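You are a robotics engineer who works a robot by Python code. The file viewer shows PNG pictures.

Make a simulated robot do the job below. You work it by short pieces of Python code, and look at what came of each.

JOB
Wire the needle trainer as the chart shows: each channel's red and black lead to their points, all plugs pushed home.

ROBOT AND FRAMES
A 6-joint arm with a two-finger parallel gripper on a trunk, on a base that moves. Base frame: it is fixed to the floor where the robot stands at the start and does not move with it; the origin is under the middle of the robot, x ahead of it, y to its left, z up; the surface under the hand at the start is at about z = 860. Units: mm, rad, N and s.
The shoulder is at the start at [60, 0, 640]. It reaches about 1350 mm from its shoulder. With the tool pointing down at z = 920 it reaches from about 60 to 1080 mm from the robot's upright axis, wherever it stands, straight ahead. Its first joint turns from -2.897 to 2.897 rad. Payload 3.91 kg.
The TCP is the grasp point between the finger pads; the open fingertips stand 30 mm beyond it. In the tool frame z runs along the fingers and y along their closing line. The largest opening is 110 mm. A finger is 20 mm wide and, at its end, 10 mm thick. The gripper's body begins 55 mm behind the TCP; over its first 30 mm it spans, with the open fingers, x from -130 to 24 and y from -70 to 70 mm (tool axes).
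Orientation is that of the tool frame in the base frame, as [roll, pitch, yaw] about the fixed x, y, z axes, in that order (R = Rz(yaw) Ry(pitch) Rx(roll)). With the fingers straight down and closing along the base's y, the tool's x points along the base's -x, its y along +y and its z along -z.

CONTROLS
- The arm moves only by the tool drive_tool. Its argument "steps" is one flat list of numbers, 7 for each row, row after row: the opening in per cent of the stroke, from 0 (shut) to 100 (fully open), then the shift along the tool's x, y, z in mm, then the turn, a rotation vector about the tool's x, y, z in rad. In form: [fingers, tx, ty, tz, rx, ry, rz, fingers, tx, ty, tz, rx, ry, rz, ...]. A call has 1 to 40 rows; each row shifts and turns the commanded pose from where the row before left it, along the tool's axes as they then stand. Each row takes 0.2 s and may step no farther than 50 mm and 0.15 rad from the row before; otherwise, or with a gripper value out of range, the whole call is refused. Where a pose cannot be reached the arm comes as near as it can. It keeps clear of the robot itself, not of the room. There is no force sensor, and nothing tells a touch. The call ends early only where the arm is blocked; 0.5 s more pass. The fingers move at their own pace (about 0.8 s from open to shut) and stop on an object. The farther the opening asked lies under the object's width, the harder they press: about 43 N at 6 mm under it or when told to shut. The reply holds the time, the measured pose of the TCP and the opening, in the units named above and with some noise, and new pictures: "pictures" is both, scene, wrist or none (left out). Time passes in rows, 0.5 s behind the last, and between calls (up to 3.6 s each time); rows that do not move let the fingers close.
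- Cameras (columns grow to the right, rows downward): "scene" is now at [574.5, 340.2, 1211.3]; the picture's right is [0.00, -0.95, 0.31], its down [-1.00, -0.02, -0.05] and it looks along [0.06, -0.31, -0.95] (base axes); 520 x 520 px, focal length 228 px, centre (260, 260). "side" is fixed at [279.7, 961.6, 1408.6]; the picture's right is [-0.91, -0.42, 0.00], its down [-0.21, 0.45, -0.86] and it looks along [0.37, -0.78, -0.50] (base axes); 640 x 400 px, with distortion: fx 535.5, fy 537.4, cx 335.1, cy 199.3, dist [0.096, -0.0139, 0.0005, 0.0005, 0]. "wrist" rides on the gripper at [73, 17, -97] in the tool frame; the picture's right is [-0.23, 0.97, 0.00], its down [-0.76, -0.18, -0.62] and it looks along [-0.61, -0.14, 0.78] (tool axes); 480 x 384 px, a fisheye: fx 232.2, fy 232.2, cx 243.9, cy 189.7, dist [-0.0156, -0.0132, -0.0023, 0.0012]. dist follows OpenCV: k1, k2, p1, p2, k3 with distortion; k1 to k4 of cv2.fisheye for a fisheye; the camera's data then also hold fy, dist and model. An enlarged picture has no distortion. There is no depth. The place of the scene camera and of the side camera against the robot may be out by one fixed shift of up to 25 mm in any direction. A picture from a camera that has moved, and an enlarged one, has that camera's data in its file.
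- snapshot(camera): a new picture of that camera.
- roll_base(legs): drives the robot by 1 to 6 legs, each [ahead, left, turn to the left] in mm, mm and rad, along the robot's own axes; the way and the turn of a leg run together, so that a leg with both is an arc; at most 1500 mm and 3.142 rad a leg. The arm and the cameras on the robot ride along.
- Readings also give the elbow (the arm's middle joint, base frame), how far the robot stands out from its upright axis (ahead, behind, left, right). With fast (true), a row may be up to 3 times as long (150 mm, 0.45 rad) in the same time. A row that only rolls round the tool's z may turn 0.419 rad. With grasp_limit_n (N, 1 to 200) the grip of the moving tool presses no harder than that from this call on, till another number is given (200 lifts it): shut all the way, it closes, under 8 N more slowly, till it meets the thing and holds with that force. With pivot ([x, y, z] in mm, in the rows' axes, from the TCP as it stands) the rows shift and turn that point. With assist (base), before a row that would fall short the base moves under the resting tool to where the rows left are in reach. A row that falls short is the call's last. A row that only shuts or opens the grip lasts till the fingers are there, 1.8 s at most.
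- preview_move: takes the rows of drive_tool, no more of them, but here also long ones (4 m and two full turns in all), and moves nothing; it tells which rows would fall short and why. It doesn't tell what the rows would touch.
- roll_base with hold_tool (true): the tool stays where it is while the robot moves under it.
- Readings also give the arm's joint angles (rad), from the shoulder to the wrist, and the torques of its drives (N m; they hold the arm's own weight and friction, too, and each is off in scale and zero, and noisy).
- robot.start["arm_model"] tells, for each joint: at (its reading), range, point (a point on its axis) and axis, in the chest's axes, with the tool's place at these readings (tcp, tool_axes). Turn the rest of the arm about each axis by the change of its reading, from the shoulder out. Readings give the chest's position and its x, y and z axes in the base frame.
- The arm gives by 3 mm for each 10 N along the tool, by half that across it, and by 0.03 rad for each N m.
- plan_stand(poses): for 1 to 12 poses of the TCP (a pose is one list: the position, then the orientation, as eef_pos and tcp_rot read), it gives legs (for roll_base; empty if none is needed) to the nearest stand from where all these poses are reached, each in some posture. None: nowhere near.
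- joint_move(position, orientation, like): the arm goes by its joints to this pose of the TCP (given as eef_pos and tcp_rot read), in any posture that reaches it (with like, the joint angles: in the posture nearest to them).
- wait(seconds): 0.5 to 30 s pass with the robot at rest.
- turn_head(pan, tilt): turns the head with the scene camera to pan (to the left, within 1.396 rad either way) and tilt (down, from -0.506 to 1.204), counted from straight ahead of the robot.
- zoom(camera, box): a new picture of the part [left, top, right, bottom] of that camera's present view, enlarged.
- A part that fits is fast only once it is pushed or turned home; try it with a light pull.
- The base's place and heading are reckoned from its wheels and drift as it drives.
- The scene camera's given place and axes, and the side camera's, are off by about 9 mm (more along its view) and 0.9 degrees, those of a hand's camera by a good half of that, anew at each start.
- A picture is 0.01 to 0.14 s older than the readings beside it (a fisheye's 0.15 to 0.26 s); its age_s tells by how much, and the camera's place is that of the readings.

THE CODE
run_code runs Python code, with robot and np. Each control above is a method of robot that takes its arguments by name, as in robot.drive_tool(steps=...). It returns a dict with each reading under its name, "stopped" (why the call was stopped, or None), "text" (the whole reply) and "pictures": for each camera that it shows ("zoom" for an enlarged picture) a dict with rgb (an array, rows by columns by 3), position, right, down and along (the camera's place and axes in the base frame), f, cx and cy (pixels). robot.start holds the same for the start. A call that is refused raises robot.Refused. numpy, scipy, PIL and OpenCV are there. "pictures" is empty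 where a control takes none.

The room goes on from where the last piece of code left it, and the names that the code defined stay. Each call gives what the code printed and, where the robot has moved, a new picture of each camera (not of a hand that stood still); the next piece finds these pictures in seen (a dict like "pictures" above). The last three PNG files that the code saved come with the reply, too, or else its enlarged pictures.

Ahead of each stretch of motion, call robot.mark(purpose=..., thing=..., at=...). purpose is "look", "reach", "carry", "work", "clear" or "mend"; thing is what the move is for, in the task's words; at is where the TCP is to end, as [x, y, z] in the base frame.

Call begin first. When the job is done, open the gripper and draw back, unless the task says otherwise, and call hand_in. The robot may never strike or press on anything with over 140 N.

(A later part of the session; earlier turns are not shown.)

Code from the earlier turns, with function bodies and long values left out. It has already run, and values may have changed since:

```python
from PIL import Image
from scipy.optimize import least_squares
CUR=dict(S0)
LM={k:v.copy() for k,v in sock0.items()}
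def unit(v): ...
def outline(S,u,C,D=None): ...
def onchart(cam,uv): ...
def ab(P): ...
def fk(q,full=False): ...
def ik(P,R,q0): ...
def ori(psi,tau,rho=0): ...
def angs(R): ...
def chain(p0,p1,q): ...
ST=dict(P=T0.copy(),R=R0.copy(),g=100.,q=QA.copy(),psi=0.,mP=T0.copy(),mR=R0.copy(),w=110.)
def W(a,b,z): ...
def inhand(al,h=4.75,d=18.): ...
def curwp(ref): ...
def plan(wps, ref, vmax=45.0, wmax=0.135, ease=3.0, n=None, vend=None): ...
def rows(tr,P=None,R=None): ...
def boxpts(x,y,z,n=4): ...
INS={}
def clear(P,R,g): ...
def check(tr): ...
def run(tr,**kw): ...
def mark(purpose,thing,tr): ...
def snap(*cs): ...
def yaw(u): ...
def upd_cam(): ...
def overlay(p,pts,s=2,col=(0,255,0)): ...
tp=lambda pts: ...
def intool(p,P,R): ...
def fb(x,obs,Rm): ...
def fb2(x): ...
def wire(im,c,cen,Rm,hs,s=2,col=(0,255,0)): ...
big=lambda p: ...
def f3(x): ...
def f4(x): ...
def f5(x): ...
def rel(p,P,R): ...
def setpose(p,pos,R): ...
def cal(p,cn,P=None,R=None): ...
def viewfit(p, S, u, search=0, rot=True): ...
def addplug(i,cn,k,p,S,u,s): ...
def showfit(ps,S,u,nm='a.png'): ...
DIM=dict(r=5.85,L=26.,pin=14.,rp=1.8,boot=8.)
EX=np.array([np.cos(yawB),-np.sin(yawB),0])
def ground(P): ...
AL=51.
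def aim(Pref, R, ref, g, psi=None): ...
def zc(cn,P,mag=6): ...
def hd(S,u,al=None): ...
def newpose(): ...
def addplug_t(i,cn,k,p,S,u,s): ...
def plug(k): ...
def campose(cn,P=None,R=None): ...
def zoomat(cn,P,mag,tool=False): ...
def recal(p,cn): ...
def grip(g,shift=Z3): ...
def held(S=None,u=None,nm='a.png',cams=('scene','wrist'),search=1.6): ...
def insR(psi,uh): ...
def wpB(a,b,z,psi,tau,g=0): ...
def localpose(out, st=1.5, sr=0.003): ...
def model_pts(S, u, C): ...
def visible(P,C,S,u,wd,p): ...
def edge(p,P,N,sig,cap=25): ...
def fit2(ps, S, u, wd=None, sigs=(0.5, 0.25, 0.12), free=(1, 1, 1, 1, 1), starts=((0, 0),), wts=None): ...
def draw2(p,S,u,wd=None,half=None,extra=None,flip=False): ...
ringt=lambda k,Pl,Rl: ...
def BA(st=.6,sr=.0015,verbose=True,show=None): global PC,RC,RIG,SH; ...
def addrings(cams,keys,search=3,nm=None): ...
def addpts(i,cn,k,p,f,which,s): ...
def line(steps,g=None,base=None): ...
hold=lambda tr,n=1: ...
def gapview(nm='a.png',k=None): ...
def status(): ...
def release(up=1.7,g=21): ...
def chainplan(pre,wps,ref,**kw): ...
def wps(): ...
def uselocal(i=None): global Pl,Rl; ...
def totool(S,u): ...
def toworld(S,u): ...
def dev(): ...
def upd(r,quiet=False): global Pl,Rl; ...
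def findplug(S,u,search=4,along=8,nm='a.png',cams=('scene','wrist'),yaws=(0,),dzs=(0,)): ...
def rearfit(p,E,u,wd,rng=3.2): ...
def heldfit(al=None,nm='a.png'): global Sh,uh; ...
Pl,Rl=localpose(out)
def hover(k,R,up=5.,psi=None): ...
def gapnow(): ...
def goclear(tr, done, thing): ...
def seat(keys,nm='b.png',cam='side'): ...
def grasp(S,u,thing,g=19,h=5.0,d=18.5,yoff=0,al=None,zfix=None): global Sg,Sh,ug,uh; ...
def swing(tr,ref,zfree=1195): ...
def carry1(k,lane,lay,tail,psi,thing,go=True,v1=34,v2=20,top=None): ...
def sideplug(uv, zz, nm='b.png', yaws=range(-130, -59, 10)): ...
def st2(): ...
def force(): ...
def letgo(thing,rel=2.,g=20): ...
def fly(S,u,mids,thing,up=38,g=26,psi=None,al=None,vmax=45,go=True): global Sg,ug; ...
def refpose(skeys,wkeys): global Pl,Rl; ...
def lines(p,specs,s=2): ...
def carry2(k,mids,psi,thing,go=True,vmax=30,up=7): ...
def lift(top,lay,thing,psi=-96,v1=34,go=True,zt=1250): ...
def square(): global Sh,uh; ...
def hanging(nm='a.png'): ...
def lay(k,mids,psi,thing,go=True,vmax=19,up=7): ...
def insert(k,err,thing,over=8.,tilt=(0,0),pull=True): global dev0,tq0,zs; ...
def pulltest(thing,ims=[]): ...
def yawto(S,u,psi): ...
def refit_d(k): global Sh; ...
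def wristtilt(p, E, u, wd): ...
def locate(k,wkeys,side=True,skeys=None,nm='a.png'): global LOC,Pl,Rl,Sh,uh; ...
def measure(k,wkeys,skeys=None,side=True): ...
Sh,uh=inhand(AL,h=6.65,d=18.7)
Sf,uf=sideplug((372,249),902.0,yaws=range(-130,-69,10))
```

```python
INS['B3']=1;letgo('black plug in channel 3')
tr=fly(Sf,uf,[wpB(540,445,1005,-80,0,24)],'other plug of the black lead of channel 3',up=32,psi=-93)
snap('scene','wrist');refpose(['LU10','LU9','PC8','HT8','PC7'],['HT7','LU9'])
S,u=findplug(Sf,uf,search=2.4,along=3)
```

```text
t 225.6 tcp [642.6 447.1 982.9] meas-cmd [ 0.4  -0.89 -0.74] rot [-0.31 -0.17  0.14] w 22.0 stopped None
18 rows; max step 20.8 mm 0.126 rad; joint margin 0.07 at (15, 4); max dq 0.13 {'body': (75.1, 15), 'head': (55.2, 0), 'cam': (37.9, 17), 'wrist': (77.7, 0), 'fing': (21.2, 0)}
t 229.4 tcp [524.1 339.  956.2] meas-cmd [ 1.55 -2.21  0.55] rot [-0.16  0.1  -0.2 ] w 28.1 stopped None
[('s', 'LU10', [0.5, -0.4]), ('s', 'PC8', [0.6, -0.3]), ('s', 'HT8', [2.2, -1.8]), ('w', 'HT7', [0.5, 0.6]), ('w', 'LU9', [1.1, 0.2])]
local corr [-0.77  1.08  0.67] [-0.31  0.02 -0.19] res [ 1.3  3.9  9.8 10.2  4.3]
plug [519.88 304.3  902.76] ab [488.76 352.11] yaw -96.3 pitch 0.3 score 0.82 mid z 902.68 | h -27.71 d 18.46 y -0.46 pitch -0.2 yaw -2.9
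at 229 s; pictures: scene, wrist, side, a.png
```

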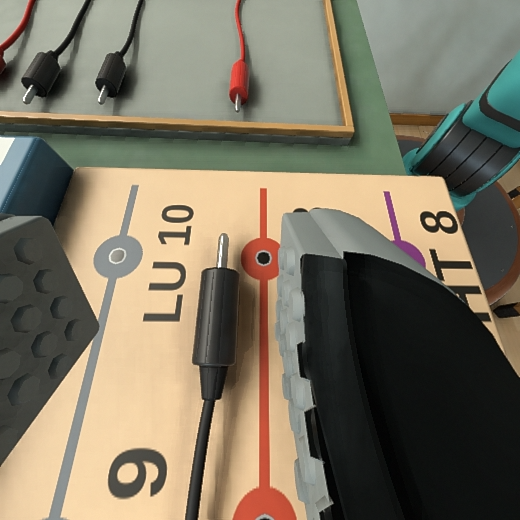

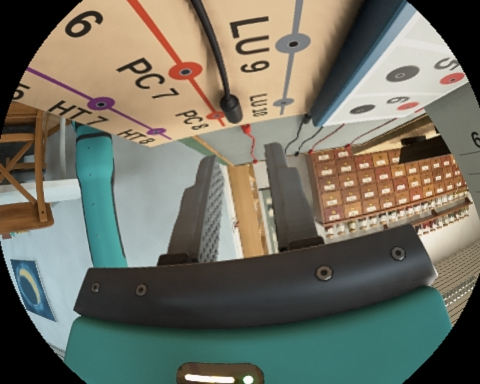

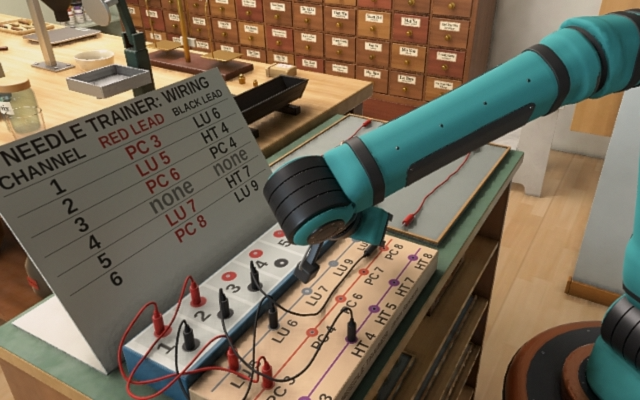

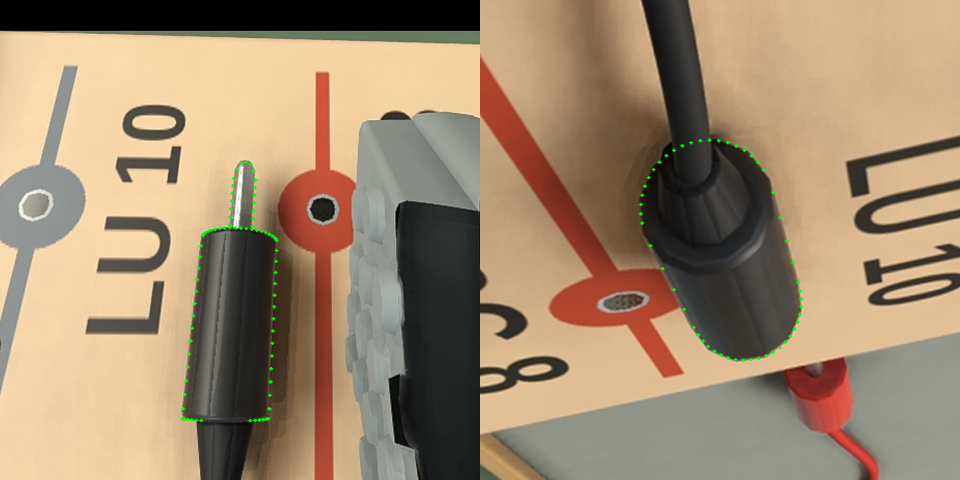

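```python
grasp(*yawto(S,u,-95),'other plug of the black lead of channel 3',g=18,h=4.7);square()
Image.open('a.png').save('b.png')
assert 9.7<ST['w']<11.6
tr=carry2('PC4',[(495,410,1020,-94,-15),(525,550,1125,-97,28),(520,690,1080,-97,None),(492,680,1015,-97,None),(478,598,968,-97,None),(476,566,932,-97,None)],-97,'black lead of channel 3 to PC 4')
err=measure('PC4',['PC6','LU7','HT3','R3','B4','HT5'])
```

```text
6 rows; max step 9.0 mm 0.013 rad; joint margin 0.07 at (0, 4); max dq 0.02 {'body': (43.3, 5), 'head': (94.0, 5), 'cam': (18.7, 5), 'wrist': (49.8, 5), 'fing': (0.1, 5)}
t 232.0 tcp [523.  339.  922.8] meas-cmd [ 0.41 -1.77 -0.61] rot [-0.41  0.02  0.04] w 10.4 stopped None
rear h 5.78 d 18.50 y 0.11 pitch -0.0 yaw 0.0 0.98 
held h 5.79 d 18.74 y 0.16 pitch 0.5 yaw 0.4 0.87
31 rows; max step 29.1 mm 0.131 rad; joint margin 0.10 at (1, 4); max dq 0.09 {'body': (47.1, 0), 'head': (33.7, 28), 'cam': (22.8, 0), 'wrist': (54.0, 0), 'fing': (3.7, 0)}
t 238.3 tcp [525.4 489.5 951.9] meas-cmd [ 2.38 -3.01 -1.55] rot [-0.07  0.1   0.15] w 10.4 stopped None
[('s', 'PC4', [0.7, -1.8]), ('w', 'LU7', [0.7, -1.4]), ('w', 'HT3', [1.3, -2.5]), ('w', 'R3', [-0.2, -1.7])]
local corr [-1.07  1.16  0.16] [ 0.37 -0.28  0.09] res [0.9 1.  2.2 1.5]
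wrist only: h 5.83 d 18.73 y 0.12 pitch 0.9 yaw 0.0 rear 0.88 tilt 0.51
hand cameras only: tip-socket [0.98 0.27 6.95]
side score 0.98 offset [0.21 0.06 0.05]
scene 0.97 joint: h 5.89 d 18.27 y 0.17 pitch 0.8 yaw 0.0 res [0.2 0.1 0.1 0.2 0.6 0.8]
tip-socket [1.   0.26 6.95] axis deg [0.17 0.37]
at 238 s; pictures: scene, wrist, side, b.png, a.png
```

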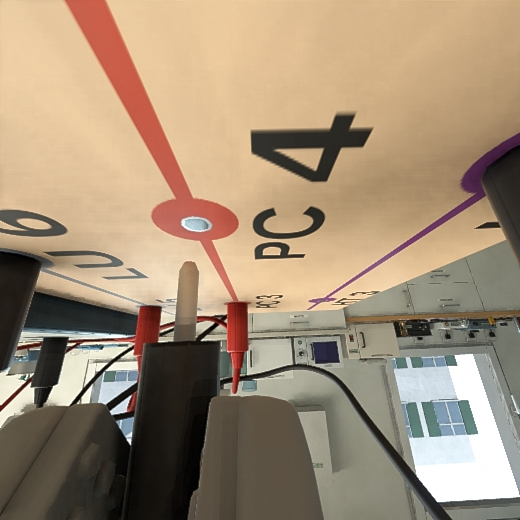

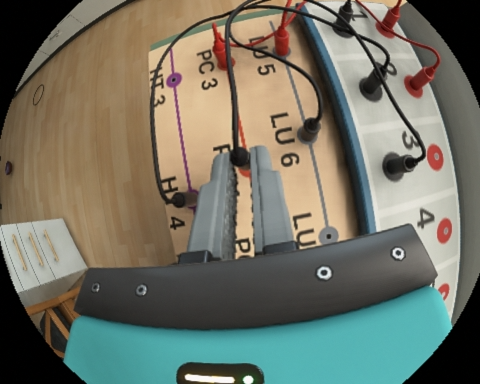

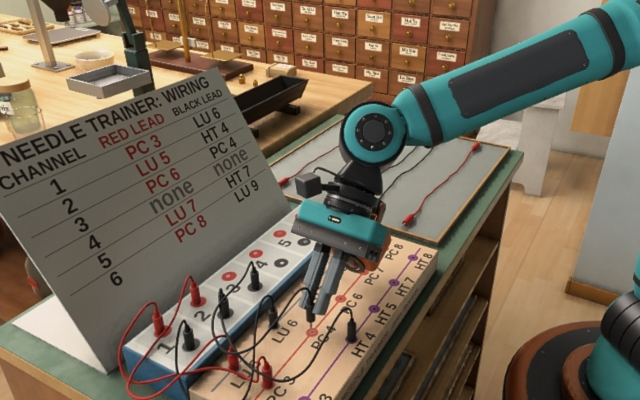

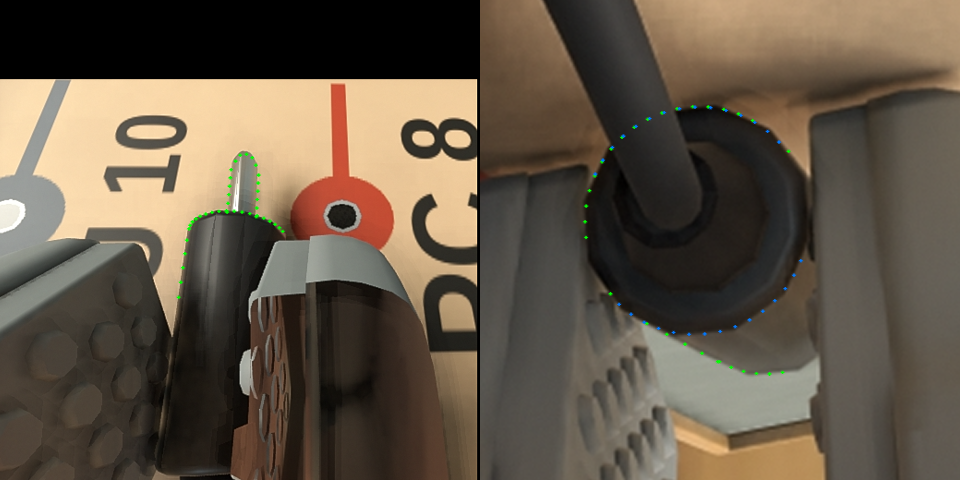

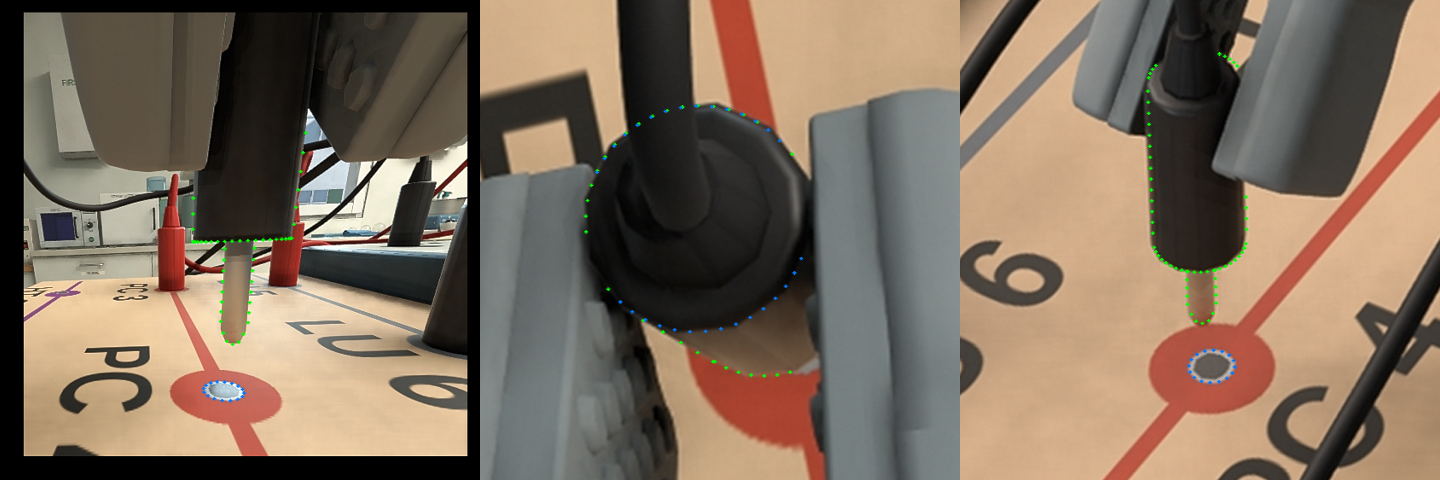

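```python
ok=insert('PC4',err,'black plug in PC 4')
if ok:
    INS['PC4']=1;letgo('black plug in PC 4')
    S,u=plug('f8');u=unit(u+EX*-.1)
    tr=fly(S,u,[wpB(478,400,1005,-97,20,24),wpB(482,70,990,-99,-32,26)],'plug of the red lead for channel 3')
    snap('scene','wrist','side');seat(['B3','PC4'])
    S,u=findplug(S,u,search=4,along=5,yaws=(-5,0,5))
```

```text
t 240.0 tcp [524.7 489.1 940. ] meas-cmd [ 2.68 -3.15  0.5 ] rot [ 0.01 -0.23 -0.11] w 10.4 stopped None
   gap 9.20 give [ 0.3  -0.14  2.05] force 1.9 N
t 241.5 tcp [524.1 489.2 930.7] meas-cmd [ 2.08 -3.05  6.3 ] rot [ 0.82 -0.2   0.23] w 10.4 stopped None
   gap 0.19 give [-0.3  -0.04  7.85] force 14.3 N
t 242.7 tcp [524.5 490.  931.3] meas-cmd [ 2.48 -2.25 -3.15] rot [-0.14 -0.04  0.09] w 10.4 stopped None
   gap 0.43 give [ 0.1   0.76 -1.6 ] force -3.5 N
HOLDS
t 244.6 tcp [519.9 477.6 969.2] meas-cmd [-0.56 -1.91 -0.59] rot [-0.26 -0.02 -0.02] w 21.4 stopped None
22 rows; max step 44.0 mm 0.133 rad; joint margin 0.31 at (11, 4); max dq 0.12 {'body': (81.0, 19), 'head': (55.8, 0), 'cam': (55.8, 21), 'wrist': (122.2, 21), 'fing': (24.5, 0)}
t 249.9 tcp [ 471.9 -183.1  931. ] meas-cmd [ 0.   -2.27 -0.17] rot [-0.09  0.08  0.05] w 28.2 stopped None
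B3 shoulder above ring -0.4 (side -0.0, score 0.81)
PC4 shoulder above ring -0.4 (side -0.2, score 0.88)
plug [ 464.48 -217.75  872.02] ab [ 482.99 -172.84] yaw -96.6 pitch 0.4 score 0.62 mid z 871.91 | h -32.48 d 18.31 y -1.34 pitch 0.3 yaw 5.5
at 250 s; pictures: scene, wrist, side, c.png, b.png, a.png
```

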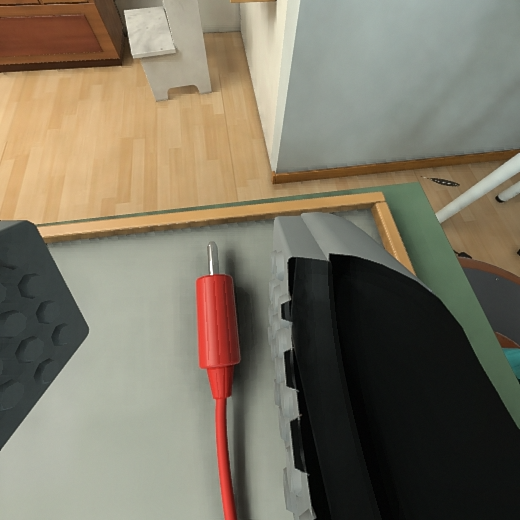

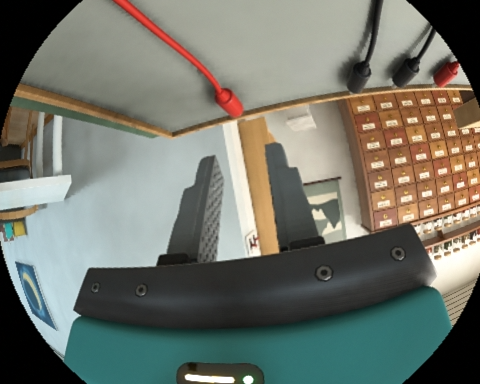

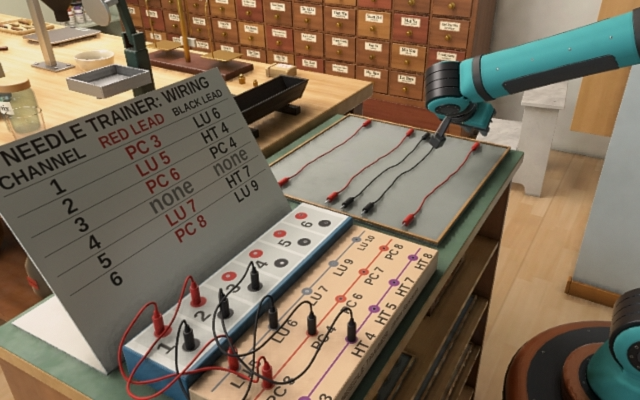

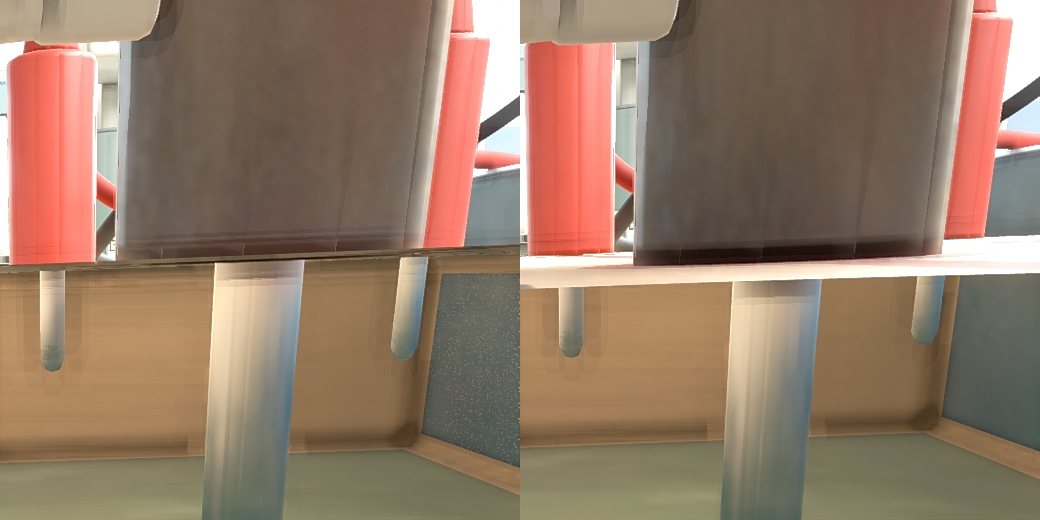

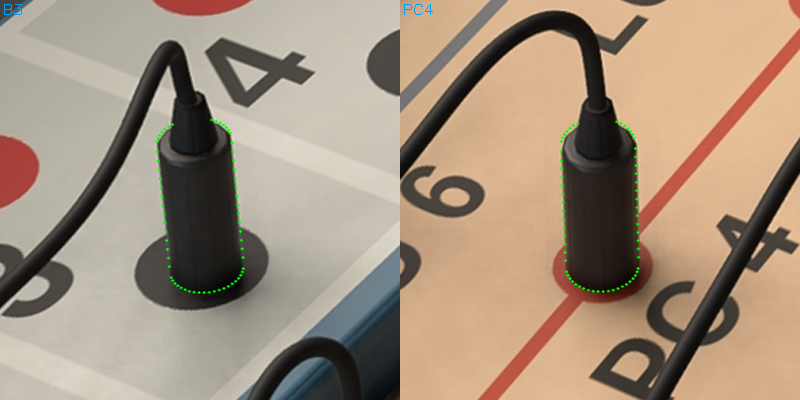

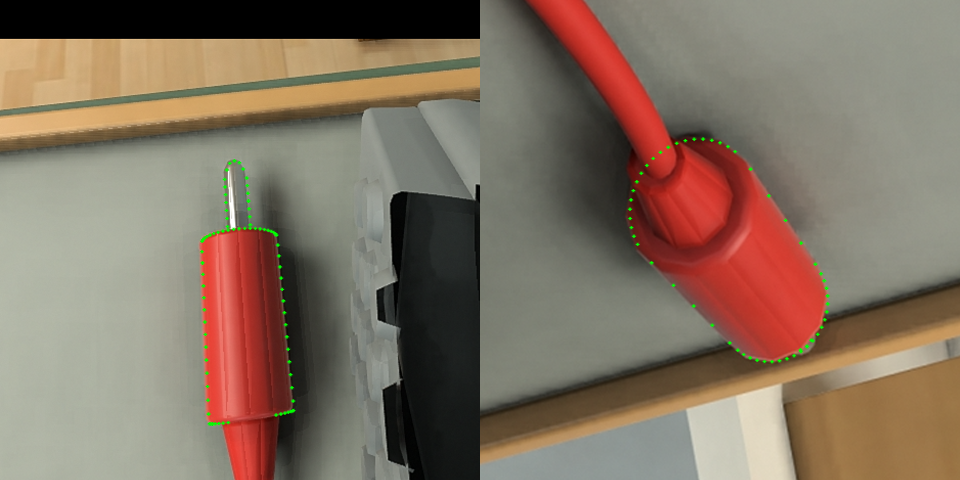

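```python
grasp(S,u,'plug of the red lead for channel 3',g=18,h=4.8);square()
assert 9.7<ST['w']<11.6
tr=lift([(484,-100,1005,-97,-38),(485,30,1130,-98,-12),(486,160,1200,-98,18),(483,255,1245,-97,36)],(480,312),'red lead for channel 3')
```

```text
6 rows; max step 10.4 mm 0.041 rad; joint margin 0.31 at (5, 2); max dq 0.04 {'body': (43.8, 5), 'head': (94.9, 5), 'cam': (18.8, 5), 'wrist': (85.1, 5), 'fing': (1.1, 5)}
t 252.8 tcp [ 470.1 -183.6  893.5] meas-cmd [ 1.52 -3.4  -0.43] rot [-0.14  0.14 -0.01] w 10.6 stopped None
rear h 4.47 d 18.50 y -0.25 pitch -0.0 yaw 0.0 0.60 
held h 4.59 d 17.82 y 0.12 pitch -0.2 yaw 0.6 0.63
26 rows; max step 32.5 mm 0.121 rad; joint margin 0.19 at (14, 4); max dq 0.12 {'body': (46.5, 0), 'head': (97.6, 0), 'cam': (21.5, 0), 'wrist': (87.8, 0), 'fing': (3.8, 0)}
t 258.9 tcp [ 507.3  243.2 1283.8] meas-cmd [ 2.39 -0.15 -1.14] rot [-0.2   0.09 -0.29] w 10.6 stopped None
at 259 s; pictures: scene, wrist, side, a.png
```

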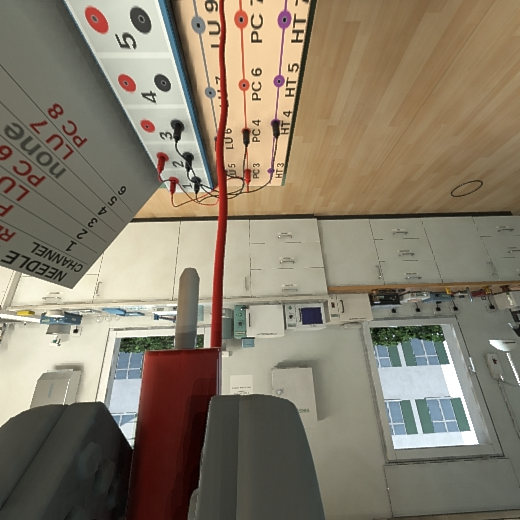

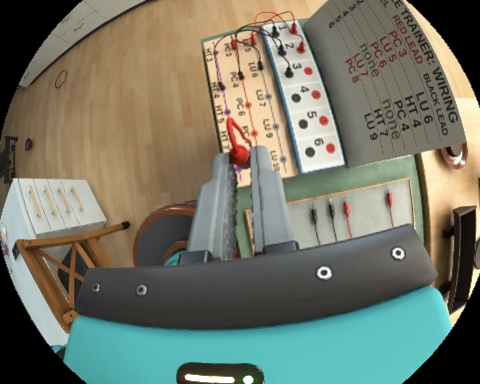

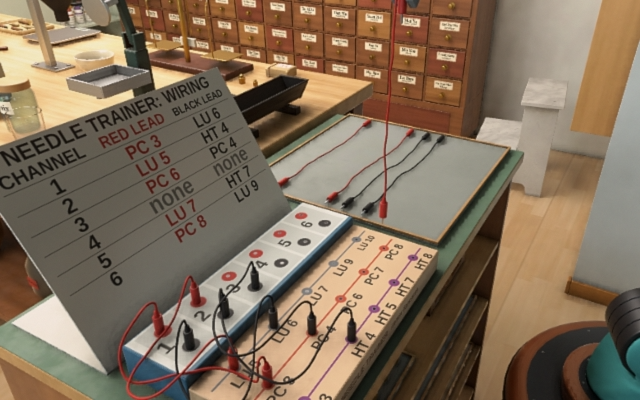

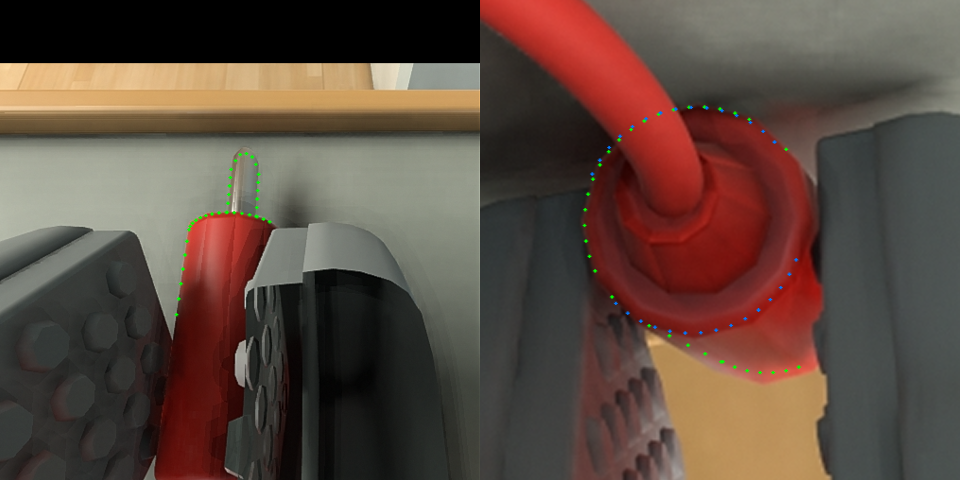

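```python
snap('side','wrist');hanging();
```

```text
hand [ 482.46  311.95 1248.78]
at 259 s; pictures: a.png
```

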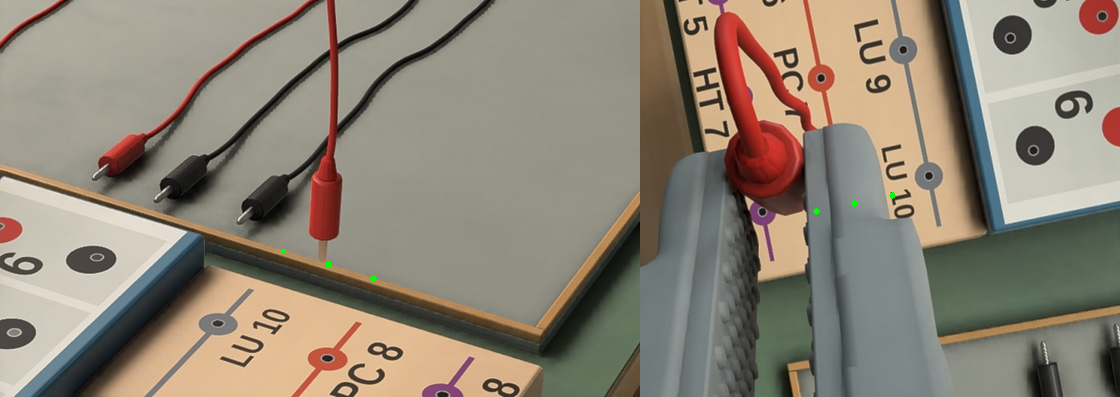

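```python
tr=lay('R3',[(481,322,1212,-96),(472,368,1160,-95),(476,420,1105,-93),(545,468,1025,-90),(615,510,962,-88)],-88,'red lead to the red socket of channel 3')
err=measure('R3',['R4','B4','LU7','PC6','HT5'])
```

```text
30 rows; max step 18.8 mm 0.010 rad; joint margin 0.41 at (0, 4); max dq 0.04 {'body': (42.4, 29), 'head': (35.5, 29), 'cam': (114.2, 29), 'wrist': (61.1, 27), 'fing': (25.1, 26)}
t 265.5 tcp [680.  450.  966.4] meas-cmd [ 0.44 -2.01 -0.94] rot [-0.23 -0.11  0.08] w 10.6 stopped None
[('s', 'R3', [1.4, 2.3]), ('w', 'R4', [2.7, -3.1]), ('w', 'LU7', [0.1, -0.2]), ('w', 'PC6', [-0.3, -0.1]), ('w', 'HT5', [-0.6, -0.3])]
local corr [-0.31  1.25 -1.77] [-0.    0.27  0.32] res [ 1.1 20.2  2.9  1.8  1. ]
wrist only: h 4.88 d 17.82 y 0.07 pitch 1.6 yaw 0.0 rear 0.76 tilt 0.89
hand cameras only: tip-socket [-2.51 -1.84  6.42]
side score 0.69 offset [-0.28 -1.03  0.87]
scene 1.07 joint: h 5.14 d 16.70 y 0.14 pitch 2.0 yaw -0.2 res [1.3 0.4 0.4 1.2 2.5 2.4]
tip-socket [-2.63 -2.33  6.56] axis deg [-0.21 -2.26]
at 266 s; pictures: scene, wrist, side, a.png
```

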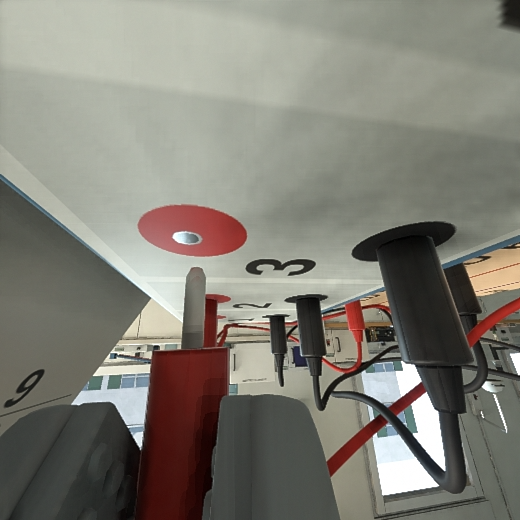

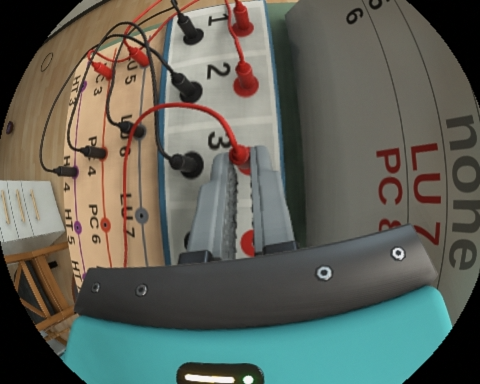

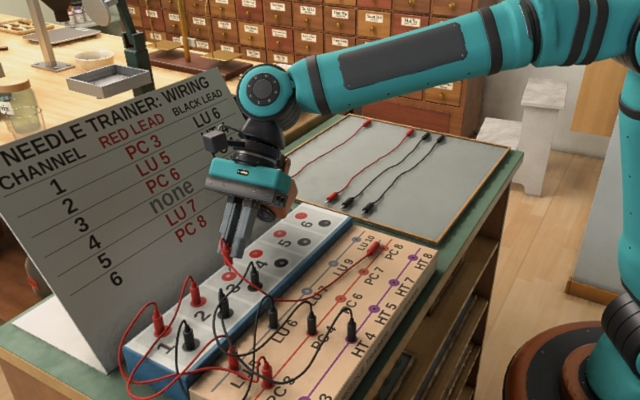

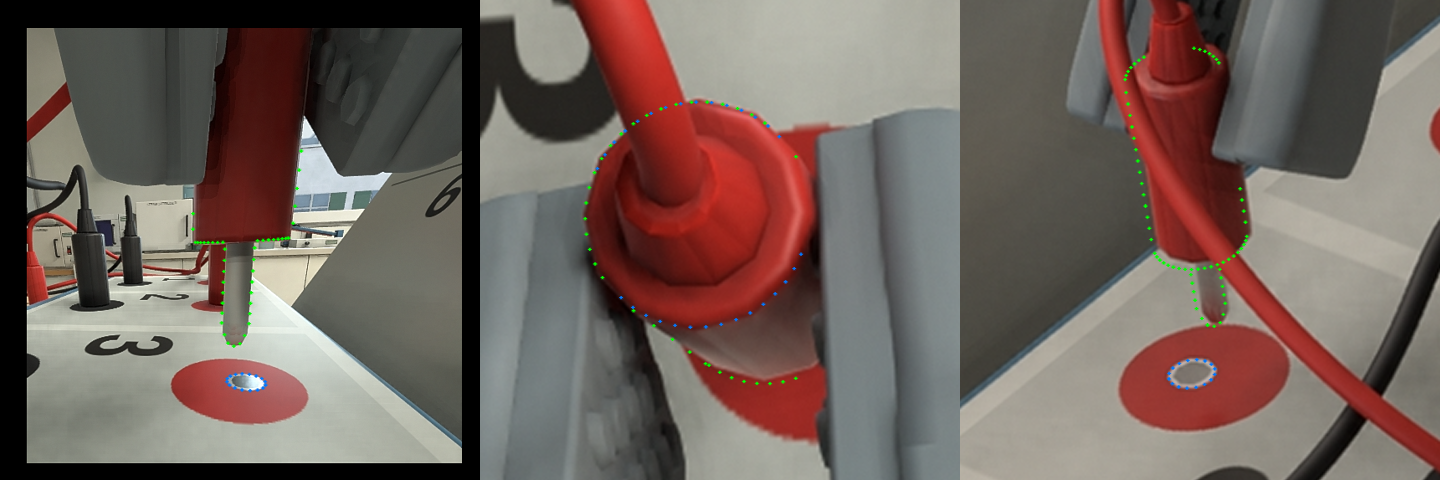

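```python
import inspect
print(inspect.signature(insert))
ok=insert('R3',np.array([-2.7,-2.4,6.6]),'red plug in channel 3',tilt=(0,-1.5))
snap('side','scene','wrist')
Image.fromarray(CUR['side']['rgb']).resize((1280,800),Image.LANCZOS).save('a.png')
Sf,uf=sideplug((373,248),902.0,yaws=range(-130,-69,10))
```

```text
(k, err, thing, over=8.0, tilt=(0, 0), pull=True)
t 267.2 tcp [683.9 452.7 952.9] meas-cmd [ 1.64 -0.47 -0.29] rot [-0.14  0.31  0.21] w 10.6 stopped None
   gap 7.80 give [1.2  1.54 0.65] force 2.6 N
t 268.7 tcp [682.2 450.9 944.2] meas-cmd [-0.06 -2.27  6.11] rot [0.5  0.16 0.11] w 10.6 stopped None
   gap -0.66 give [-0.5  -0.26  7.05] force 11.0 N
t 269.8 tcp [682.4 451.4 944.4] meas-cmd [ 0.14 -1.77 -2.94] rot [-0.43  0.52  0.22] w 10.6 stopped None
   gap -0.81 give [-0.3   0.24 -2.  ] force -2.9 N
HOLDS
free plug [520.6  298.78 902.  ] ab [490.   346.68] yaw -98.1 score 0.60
at 270 s; pictures: scene, wrist, side, c.png, a.png, b.png
```

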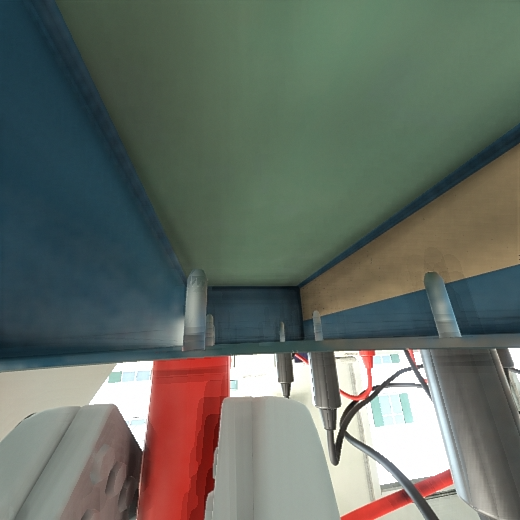

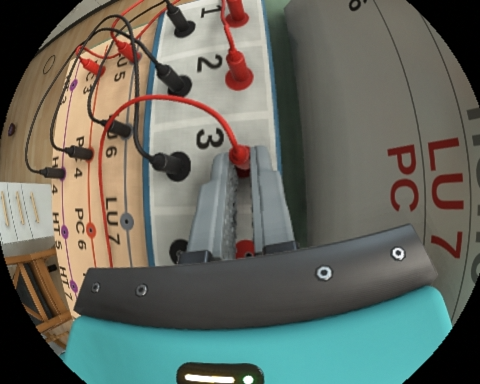

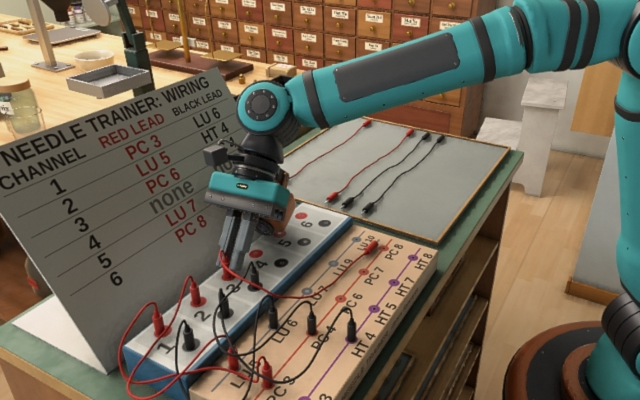

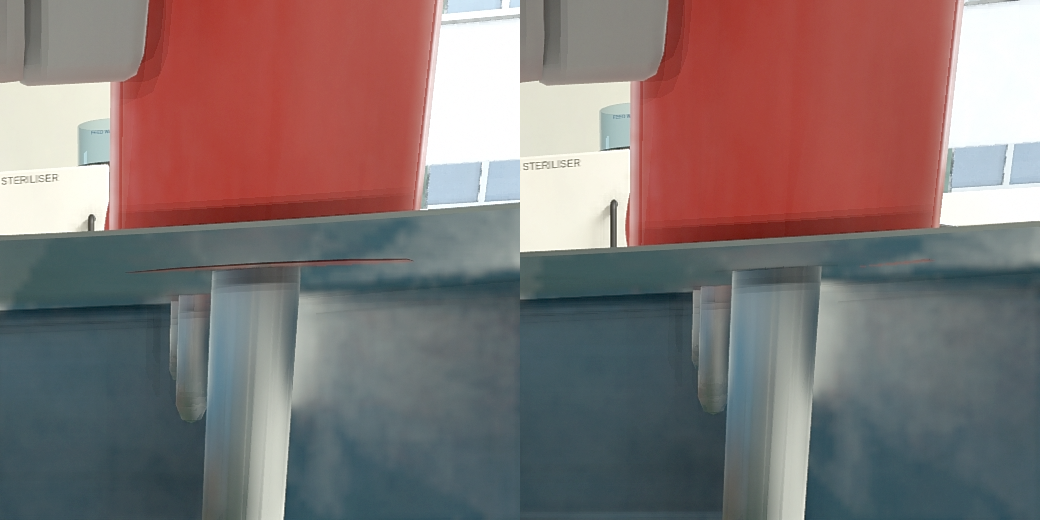

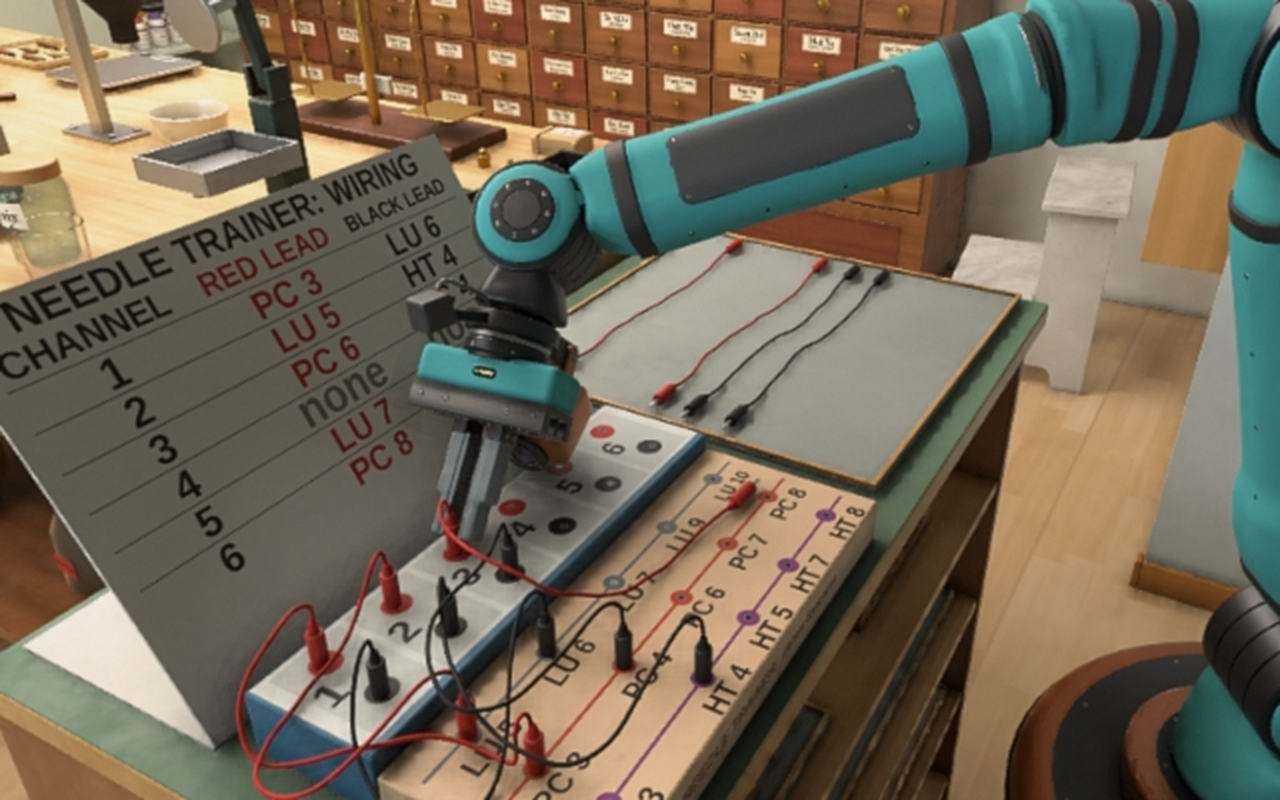

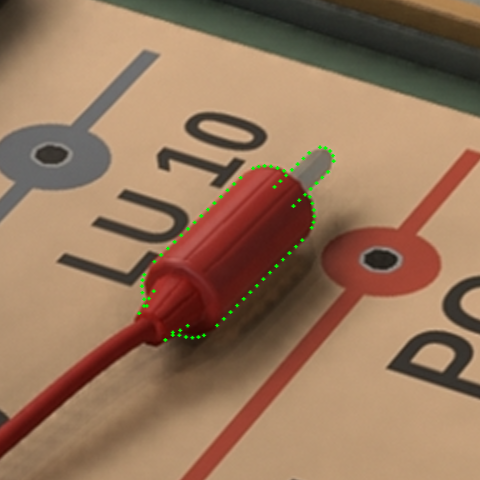

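```python
INS['R3']=1
letgo('red plug in channel 3')
fly(Sf,uf,[wpB(555,445,1005,-88,0,24)],'free plug of channel 3 red lead',up=32,psi=-92)
snap('scene','wrist','side');seat(['R3'])
print(list(LM.keys()))
```

```text
t 271.7 tcp [682.1 439.3 982.2] meas-cmd [-0.63 -0.9  -0.36] rot [-0.18 -0.    0.17] w 21.6 stopped None
17 rows; max step 24.6 mm 0.133 rad; joint margin 0.08 at (14, 4); max dq 0.14 {'body': (49.0, 0), 'head': (54.4, 0), 'cam': (26.1, 16), 'wrist': (67.6, 0), 'fing': (20.9, 0)}
t 275.4 tcp [524.5 334.4 955.7] meas-cmd [ 2.16 -1.88  0.05] rot [-0.34 -0.15  0.04] w 28.7 stopped None
R3 shoulder above ring -0.3 (side 0.2, score 0.57)
['R1', 'R2', 'R3', 'R4', 'R5', 'R6', 'B1', 'B2', 'B3', 'B4', 'B5', 'B6', 'LU5', 'LU6', 'LU7', 'LU9', 'LU10', 'PC3', 'PC4', 'PC6', 'PC7', 'PC8', 'HT4', 'HT5', 'HT7', 'HT8', 'HT3', 'f1S', 'f1E', 'f2S', 'f2E', 'f3S', 'f3E', 'f4S', 'f4E', 'f5S', 'f5E', 'f6S', 'f6E', 'f7S', 'f7E', 'f8S', 'f8E', 'f9S', 'f9E', 'n2S', 'n2E', 'n3S', 'n3E', 'n4S', 'n4E', 'n5S', 'n5E', 'n6S', 'n6E', 'n7S', 'n7E', 'n8S', 'n8E', 'n9S', 'n9E', 'xaS', 'xaE', 'xbS', 'xbE', 'corner', 'h5S', 'h5T', 'h5E']
at 275 s; pictures: scene, wrist, side, b.png
```

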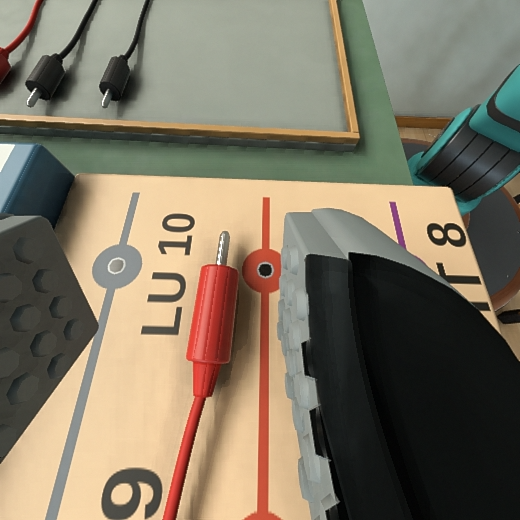

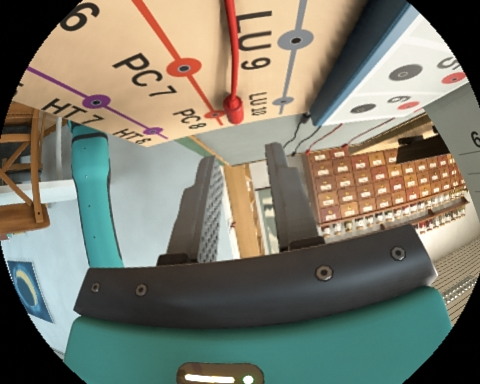

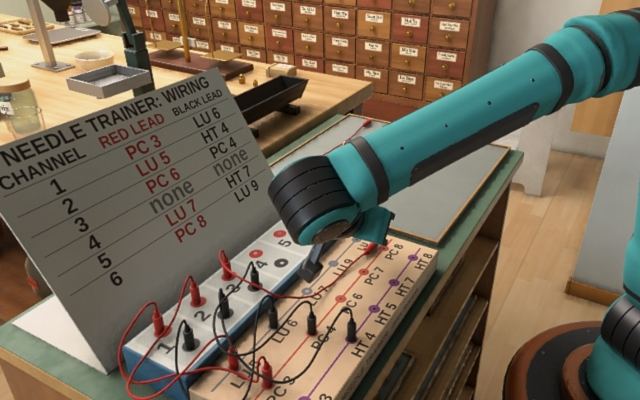

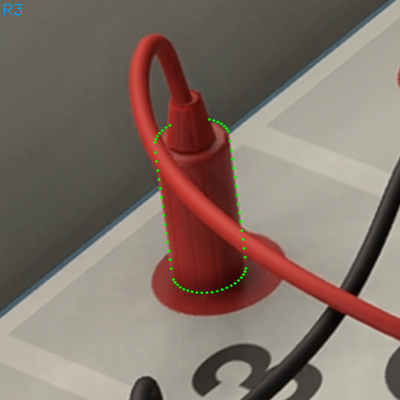

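```python
refpose(['LU10','PC8'],['PC7','LU9','HT7','LU10'])
S,u=findplug(Sf,uf,search=4,along=5,yaws=(-4,0,4))
p=zc('side',W(500,440,905),3);Image.fromarray(p['rgb']).save('b.png')
```

```text
[('s', 'LU10', [1.9, -0.7]), ('s', 'PC8', [2.0, -0.8]), ('w', 'PC7', [1.7, -0.7]), ('w', 'LU9', [2.1, -0.5]), ('w', 'HT7', [1.7, -0.4]), ('w', 'LU10', [1.9, -1.0])]
local corr [-1.9   0.52 -0.1 ] [ 0.04 -0.02  0.04] res [1.2 2.3 1.3 1.9 2.1 0.3]
plug [520.61 298.63 901.82] ab [490.03 346.53] yaw -98.0 pitch -0.2 score 0.76 mid z 901.88 | h -27.19 d 19.04 y 0.65 pitch -0.5 yaw -6.1
at 275 s; pictures: a.png, b.png
```

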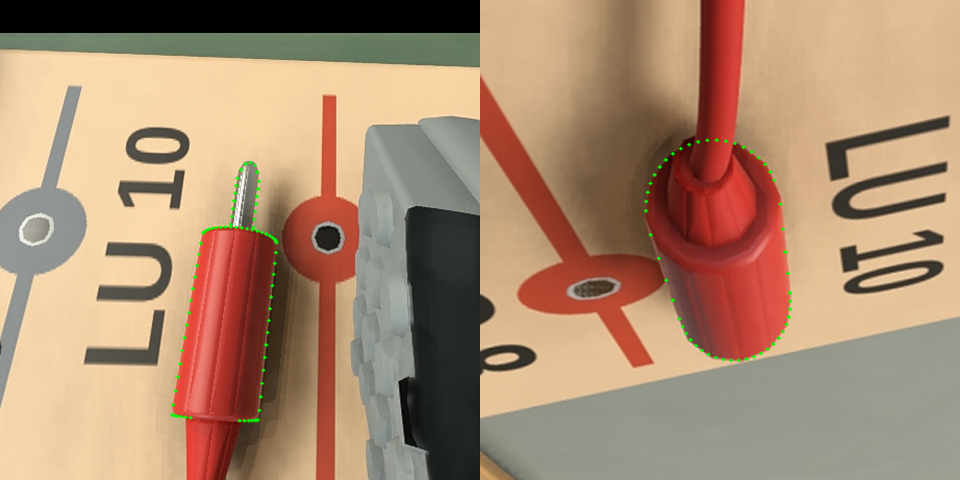

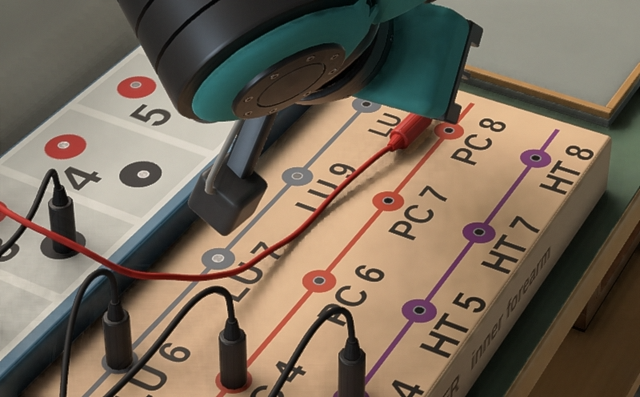

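```python
grasp(*yawto(S,u,-94),'free plug of channel 3 red lead',g=18,h=4.7);square()
print(ST['w']);assert 9.7<ST['w']<11.6
tr=carry2('PC6',[(470,345,960,-94,-28),(455,400,990,-95,5),(452,480,985,-96,28),(462,505,960,-97,None)],-97,'red plug to PC6',go=False)
```

```text
6 rows; max step 8.9 mm 0.017 rad; joint margin 0.08 at (0, 4); max dq 0.02 {'body': (43.4, 5), 'head': (94.4, 5), 'cam': (18.7, 5), 'wrist': (50.5, 5), 'fing': (0.6, 5)}
t 277.9 tcp [525.5 333.6 924.9] meas-cmd [ 1.5  -1.69  1.01] rot [-0.35 -0.15 -0.05] w 10.3 stopped None
rear h 4.47 d 18.50 y 0.02 pitch -0.0 yaw 0.0 0.77 
held h 4.51 d 18.17 y 0.20 pitch 0.4 yaw 1.3 0.75
10.3
21 rows; max step 24.2 mm 0.126 rad; joint margin 0.10 at (1, 4); max dq 0.15 {'body': (47.1, 0), 'head': (31.8, 20), 'cam': (22.6, 0), 'wrist': (53.4, 0), 'fing': (4.0, 0)}
at 278 s; pictures: scene, wrist, side, a.png
```

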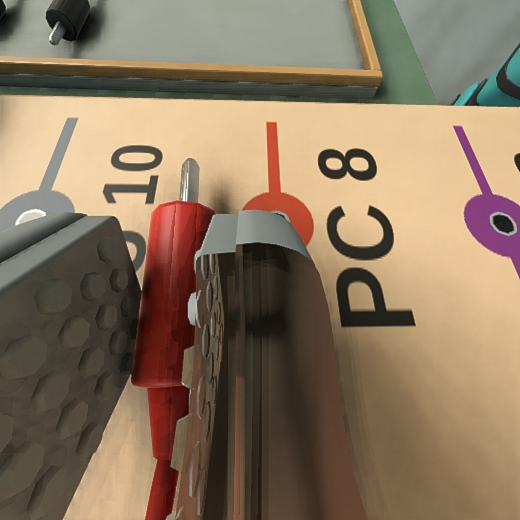

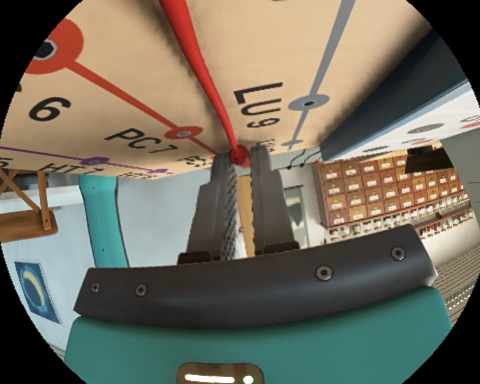

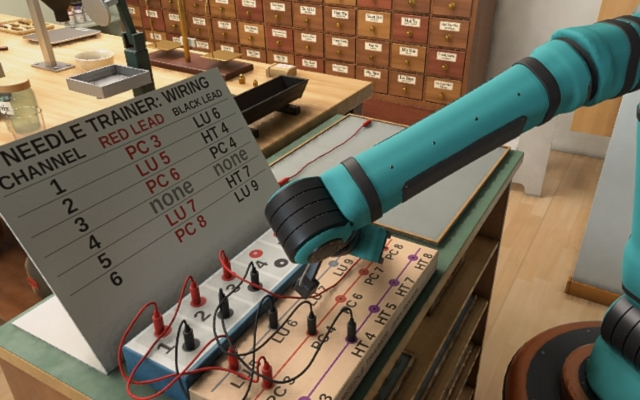

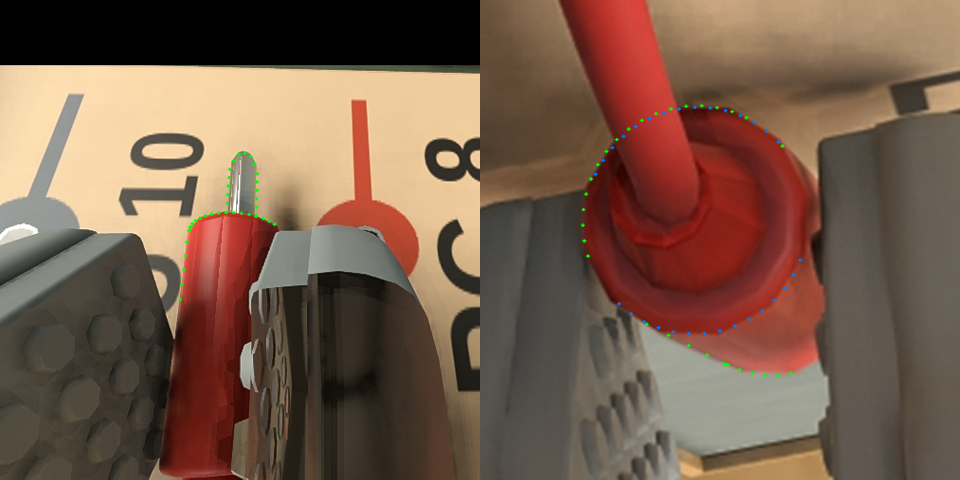

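```python
tr=carry2('PC6',[(482,365,975,-94,-26),(470,440,1025,-95,6),(462,520,1030,-96,30),(466,528,995,-97,None),(474,494,945,-97,None)],-97,'red plug to PC6')
err=measure('PC6',['HT5','LU7'])
```

```text
22 rows; max step 29.3 mm 0.132 rad; joint margin 0.10 at (1, 4); max dq 0.13 {'body': (47.3, 0), 'head': (31.8, 21), 'cam': (22.8, 0), 'wrist': (53.5, 0), 'fing': (4.2, 0)}
t 282.4 tcp [514.6 414.5 951.9] meas-cmd [-0.27 -1.7   0.59] rot [-0.05 -0.21  0.06] w 10.4 stopped None
[('s', 'PC6', [0.0, 2.0]), ('w', 'HT5', [-0.7, 0.0]), ('w', 'LU7', [-0.5, -0.0])]
local corr [ 0.92 -0.01 -1.07] [0.06 0.14 0.08] res [0.8 2.5 0.7]
wrist only: h 4.32 d 18.17 y -0.13 pitch 0.4 yaw 0.0 rear 0.68 tilt 0.47
hand cameras only: tip-socket [-0.72  0.45  6.14]
side score 0.92 offset [-0.35 -0.39  0.26]
scene 0.94 joint: h 4.49 d 17.60 y 0.06 pitch 0.7 yaw 0.5 res [1.4 0.2 0.3 1.5 0.6 0.8]
tip-socket [-0.85  0.13  6.22] axis deg [ 0.35 -0.01]
at 282 s; pictures: scene, wrist, side, a.png
```

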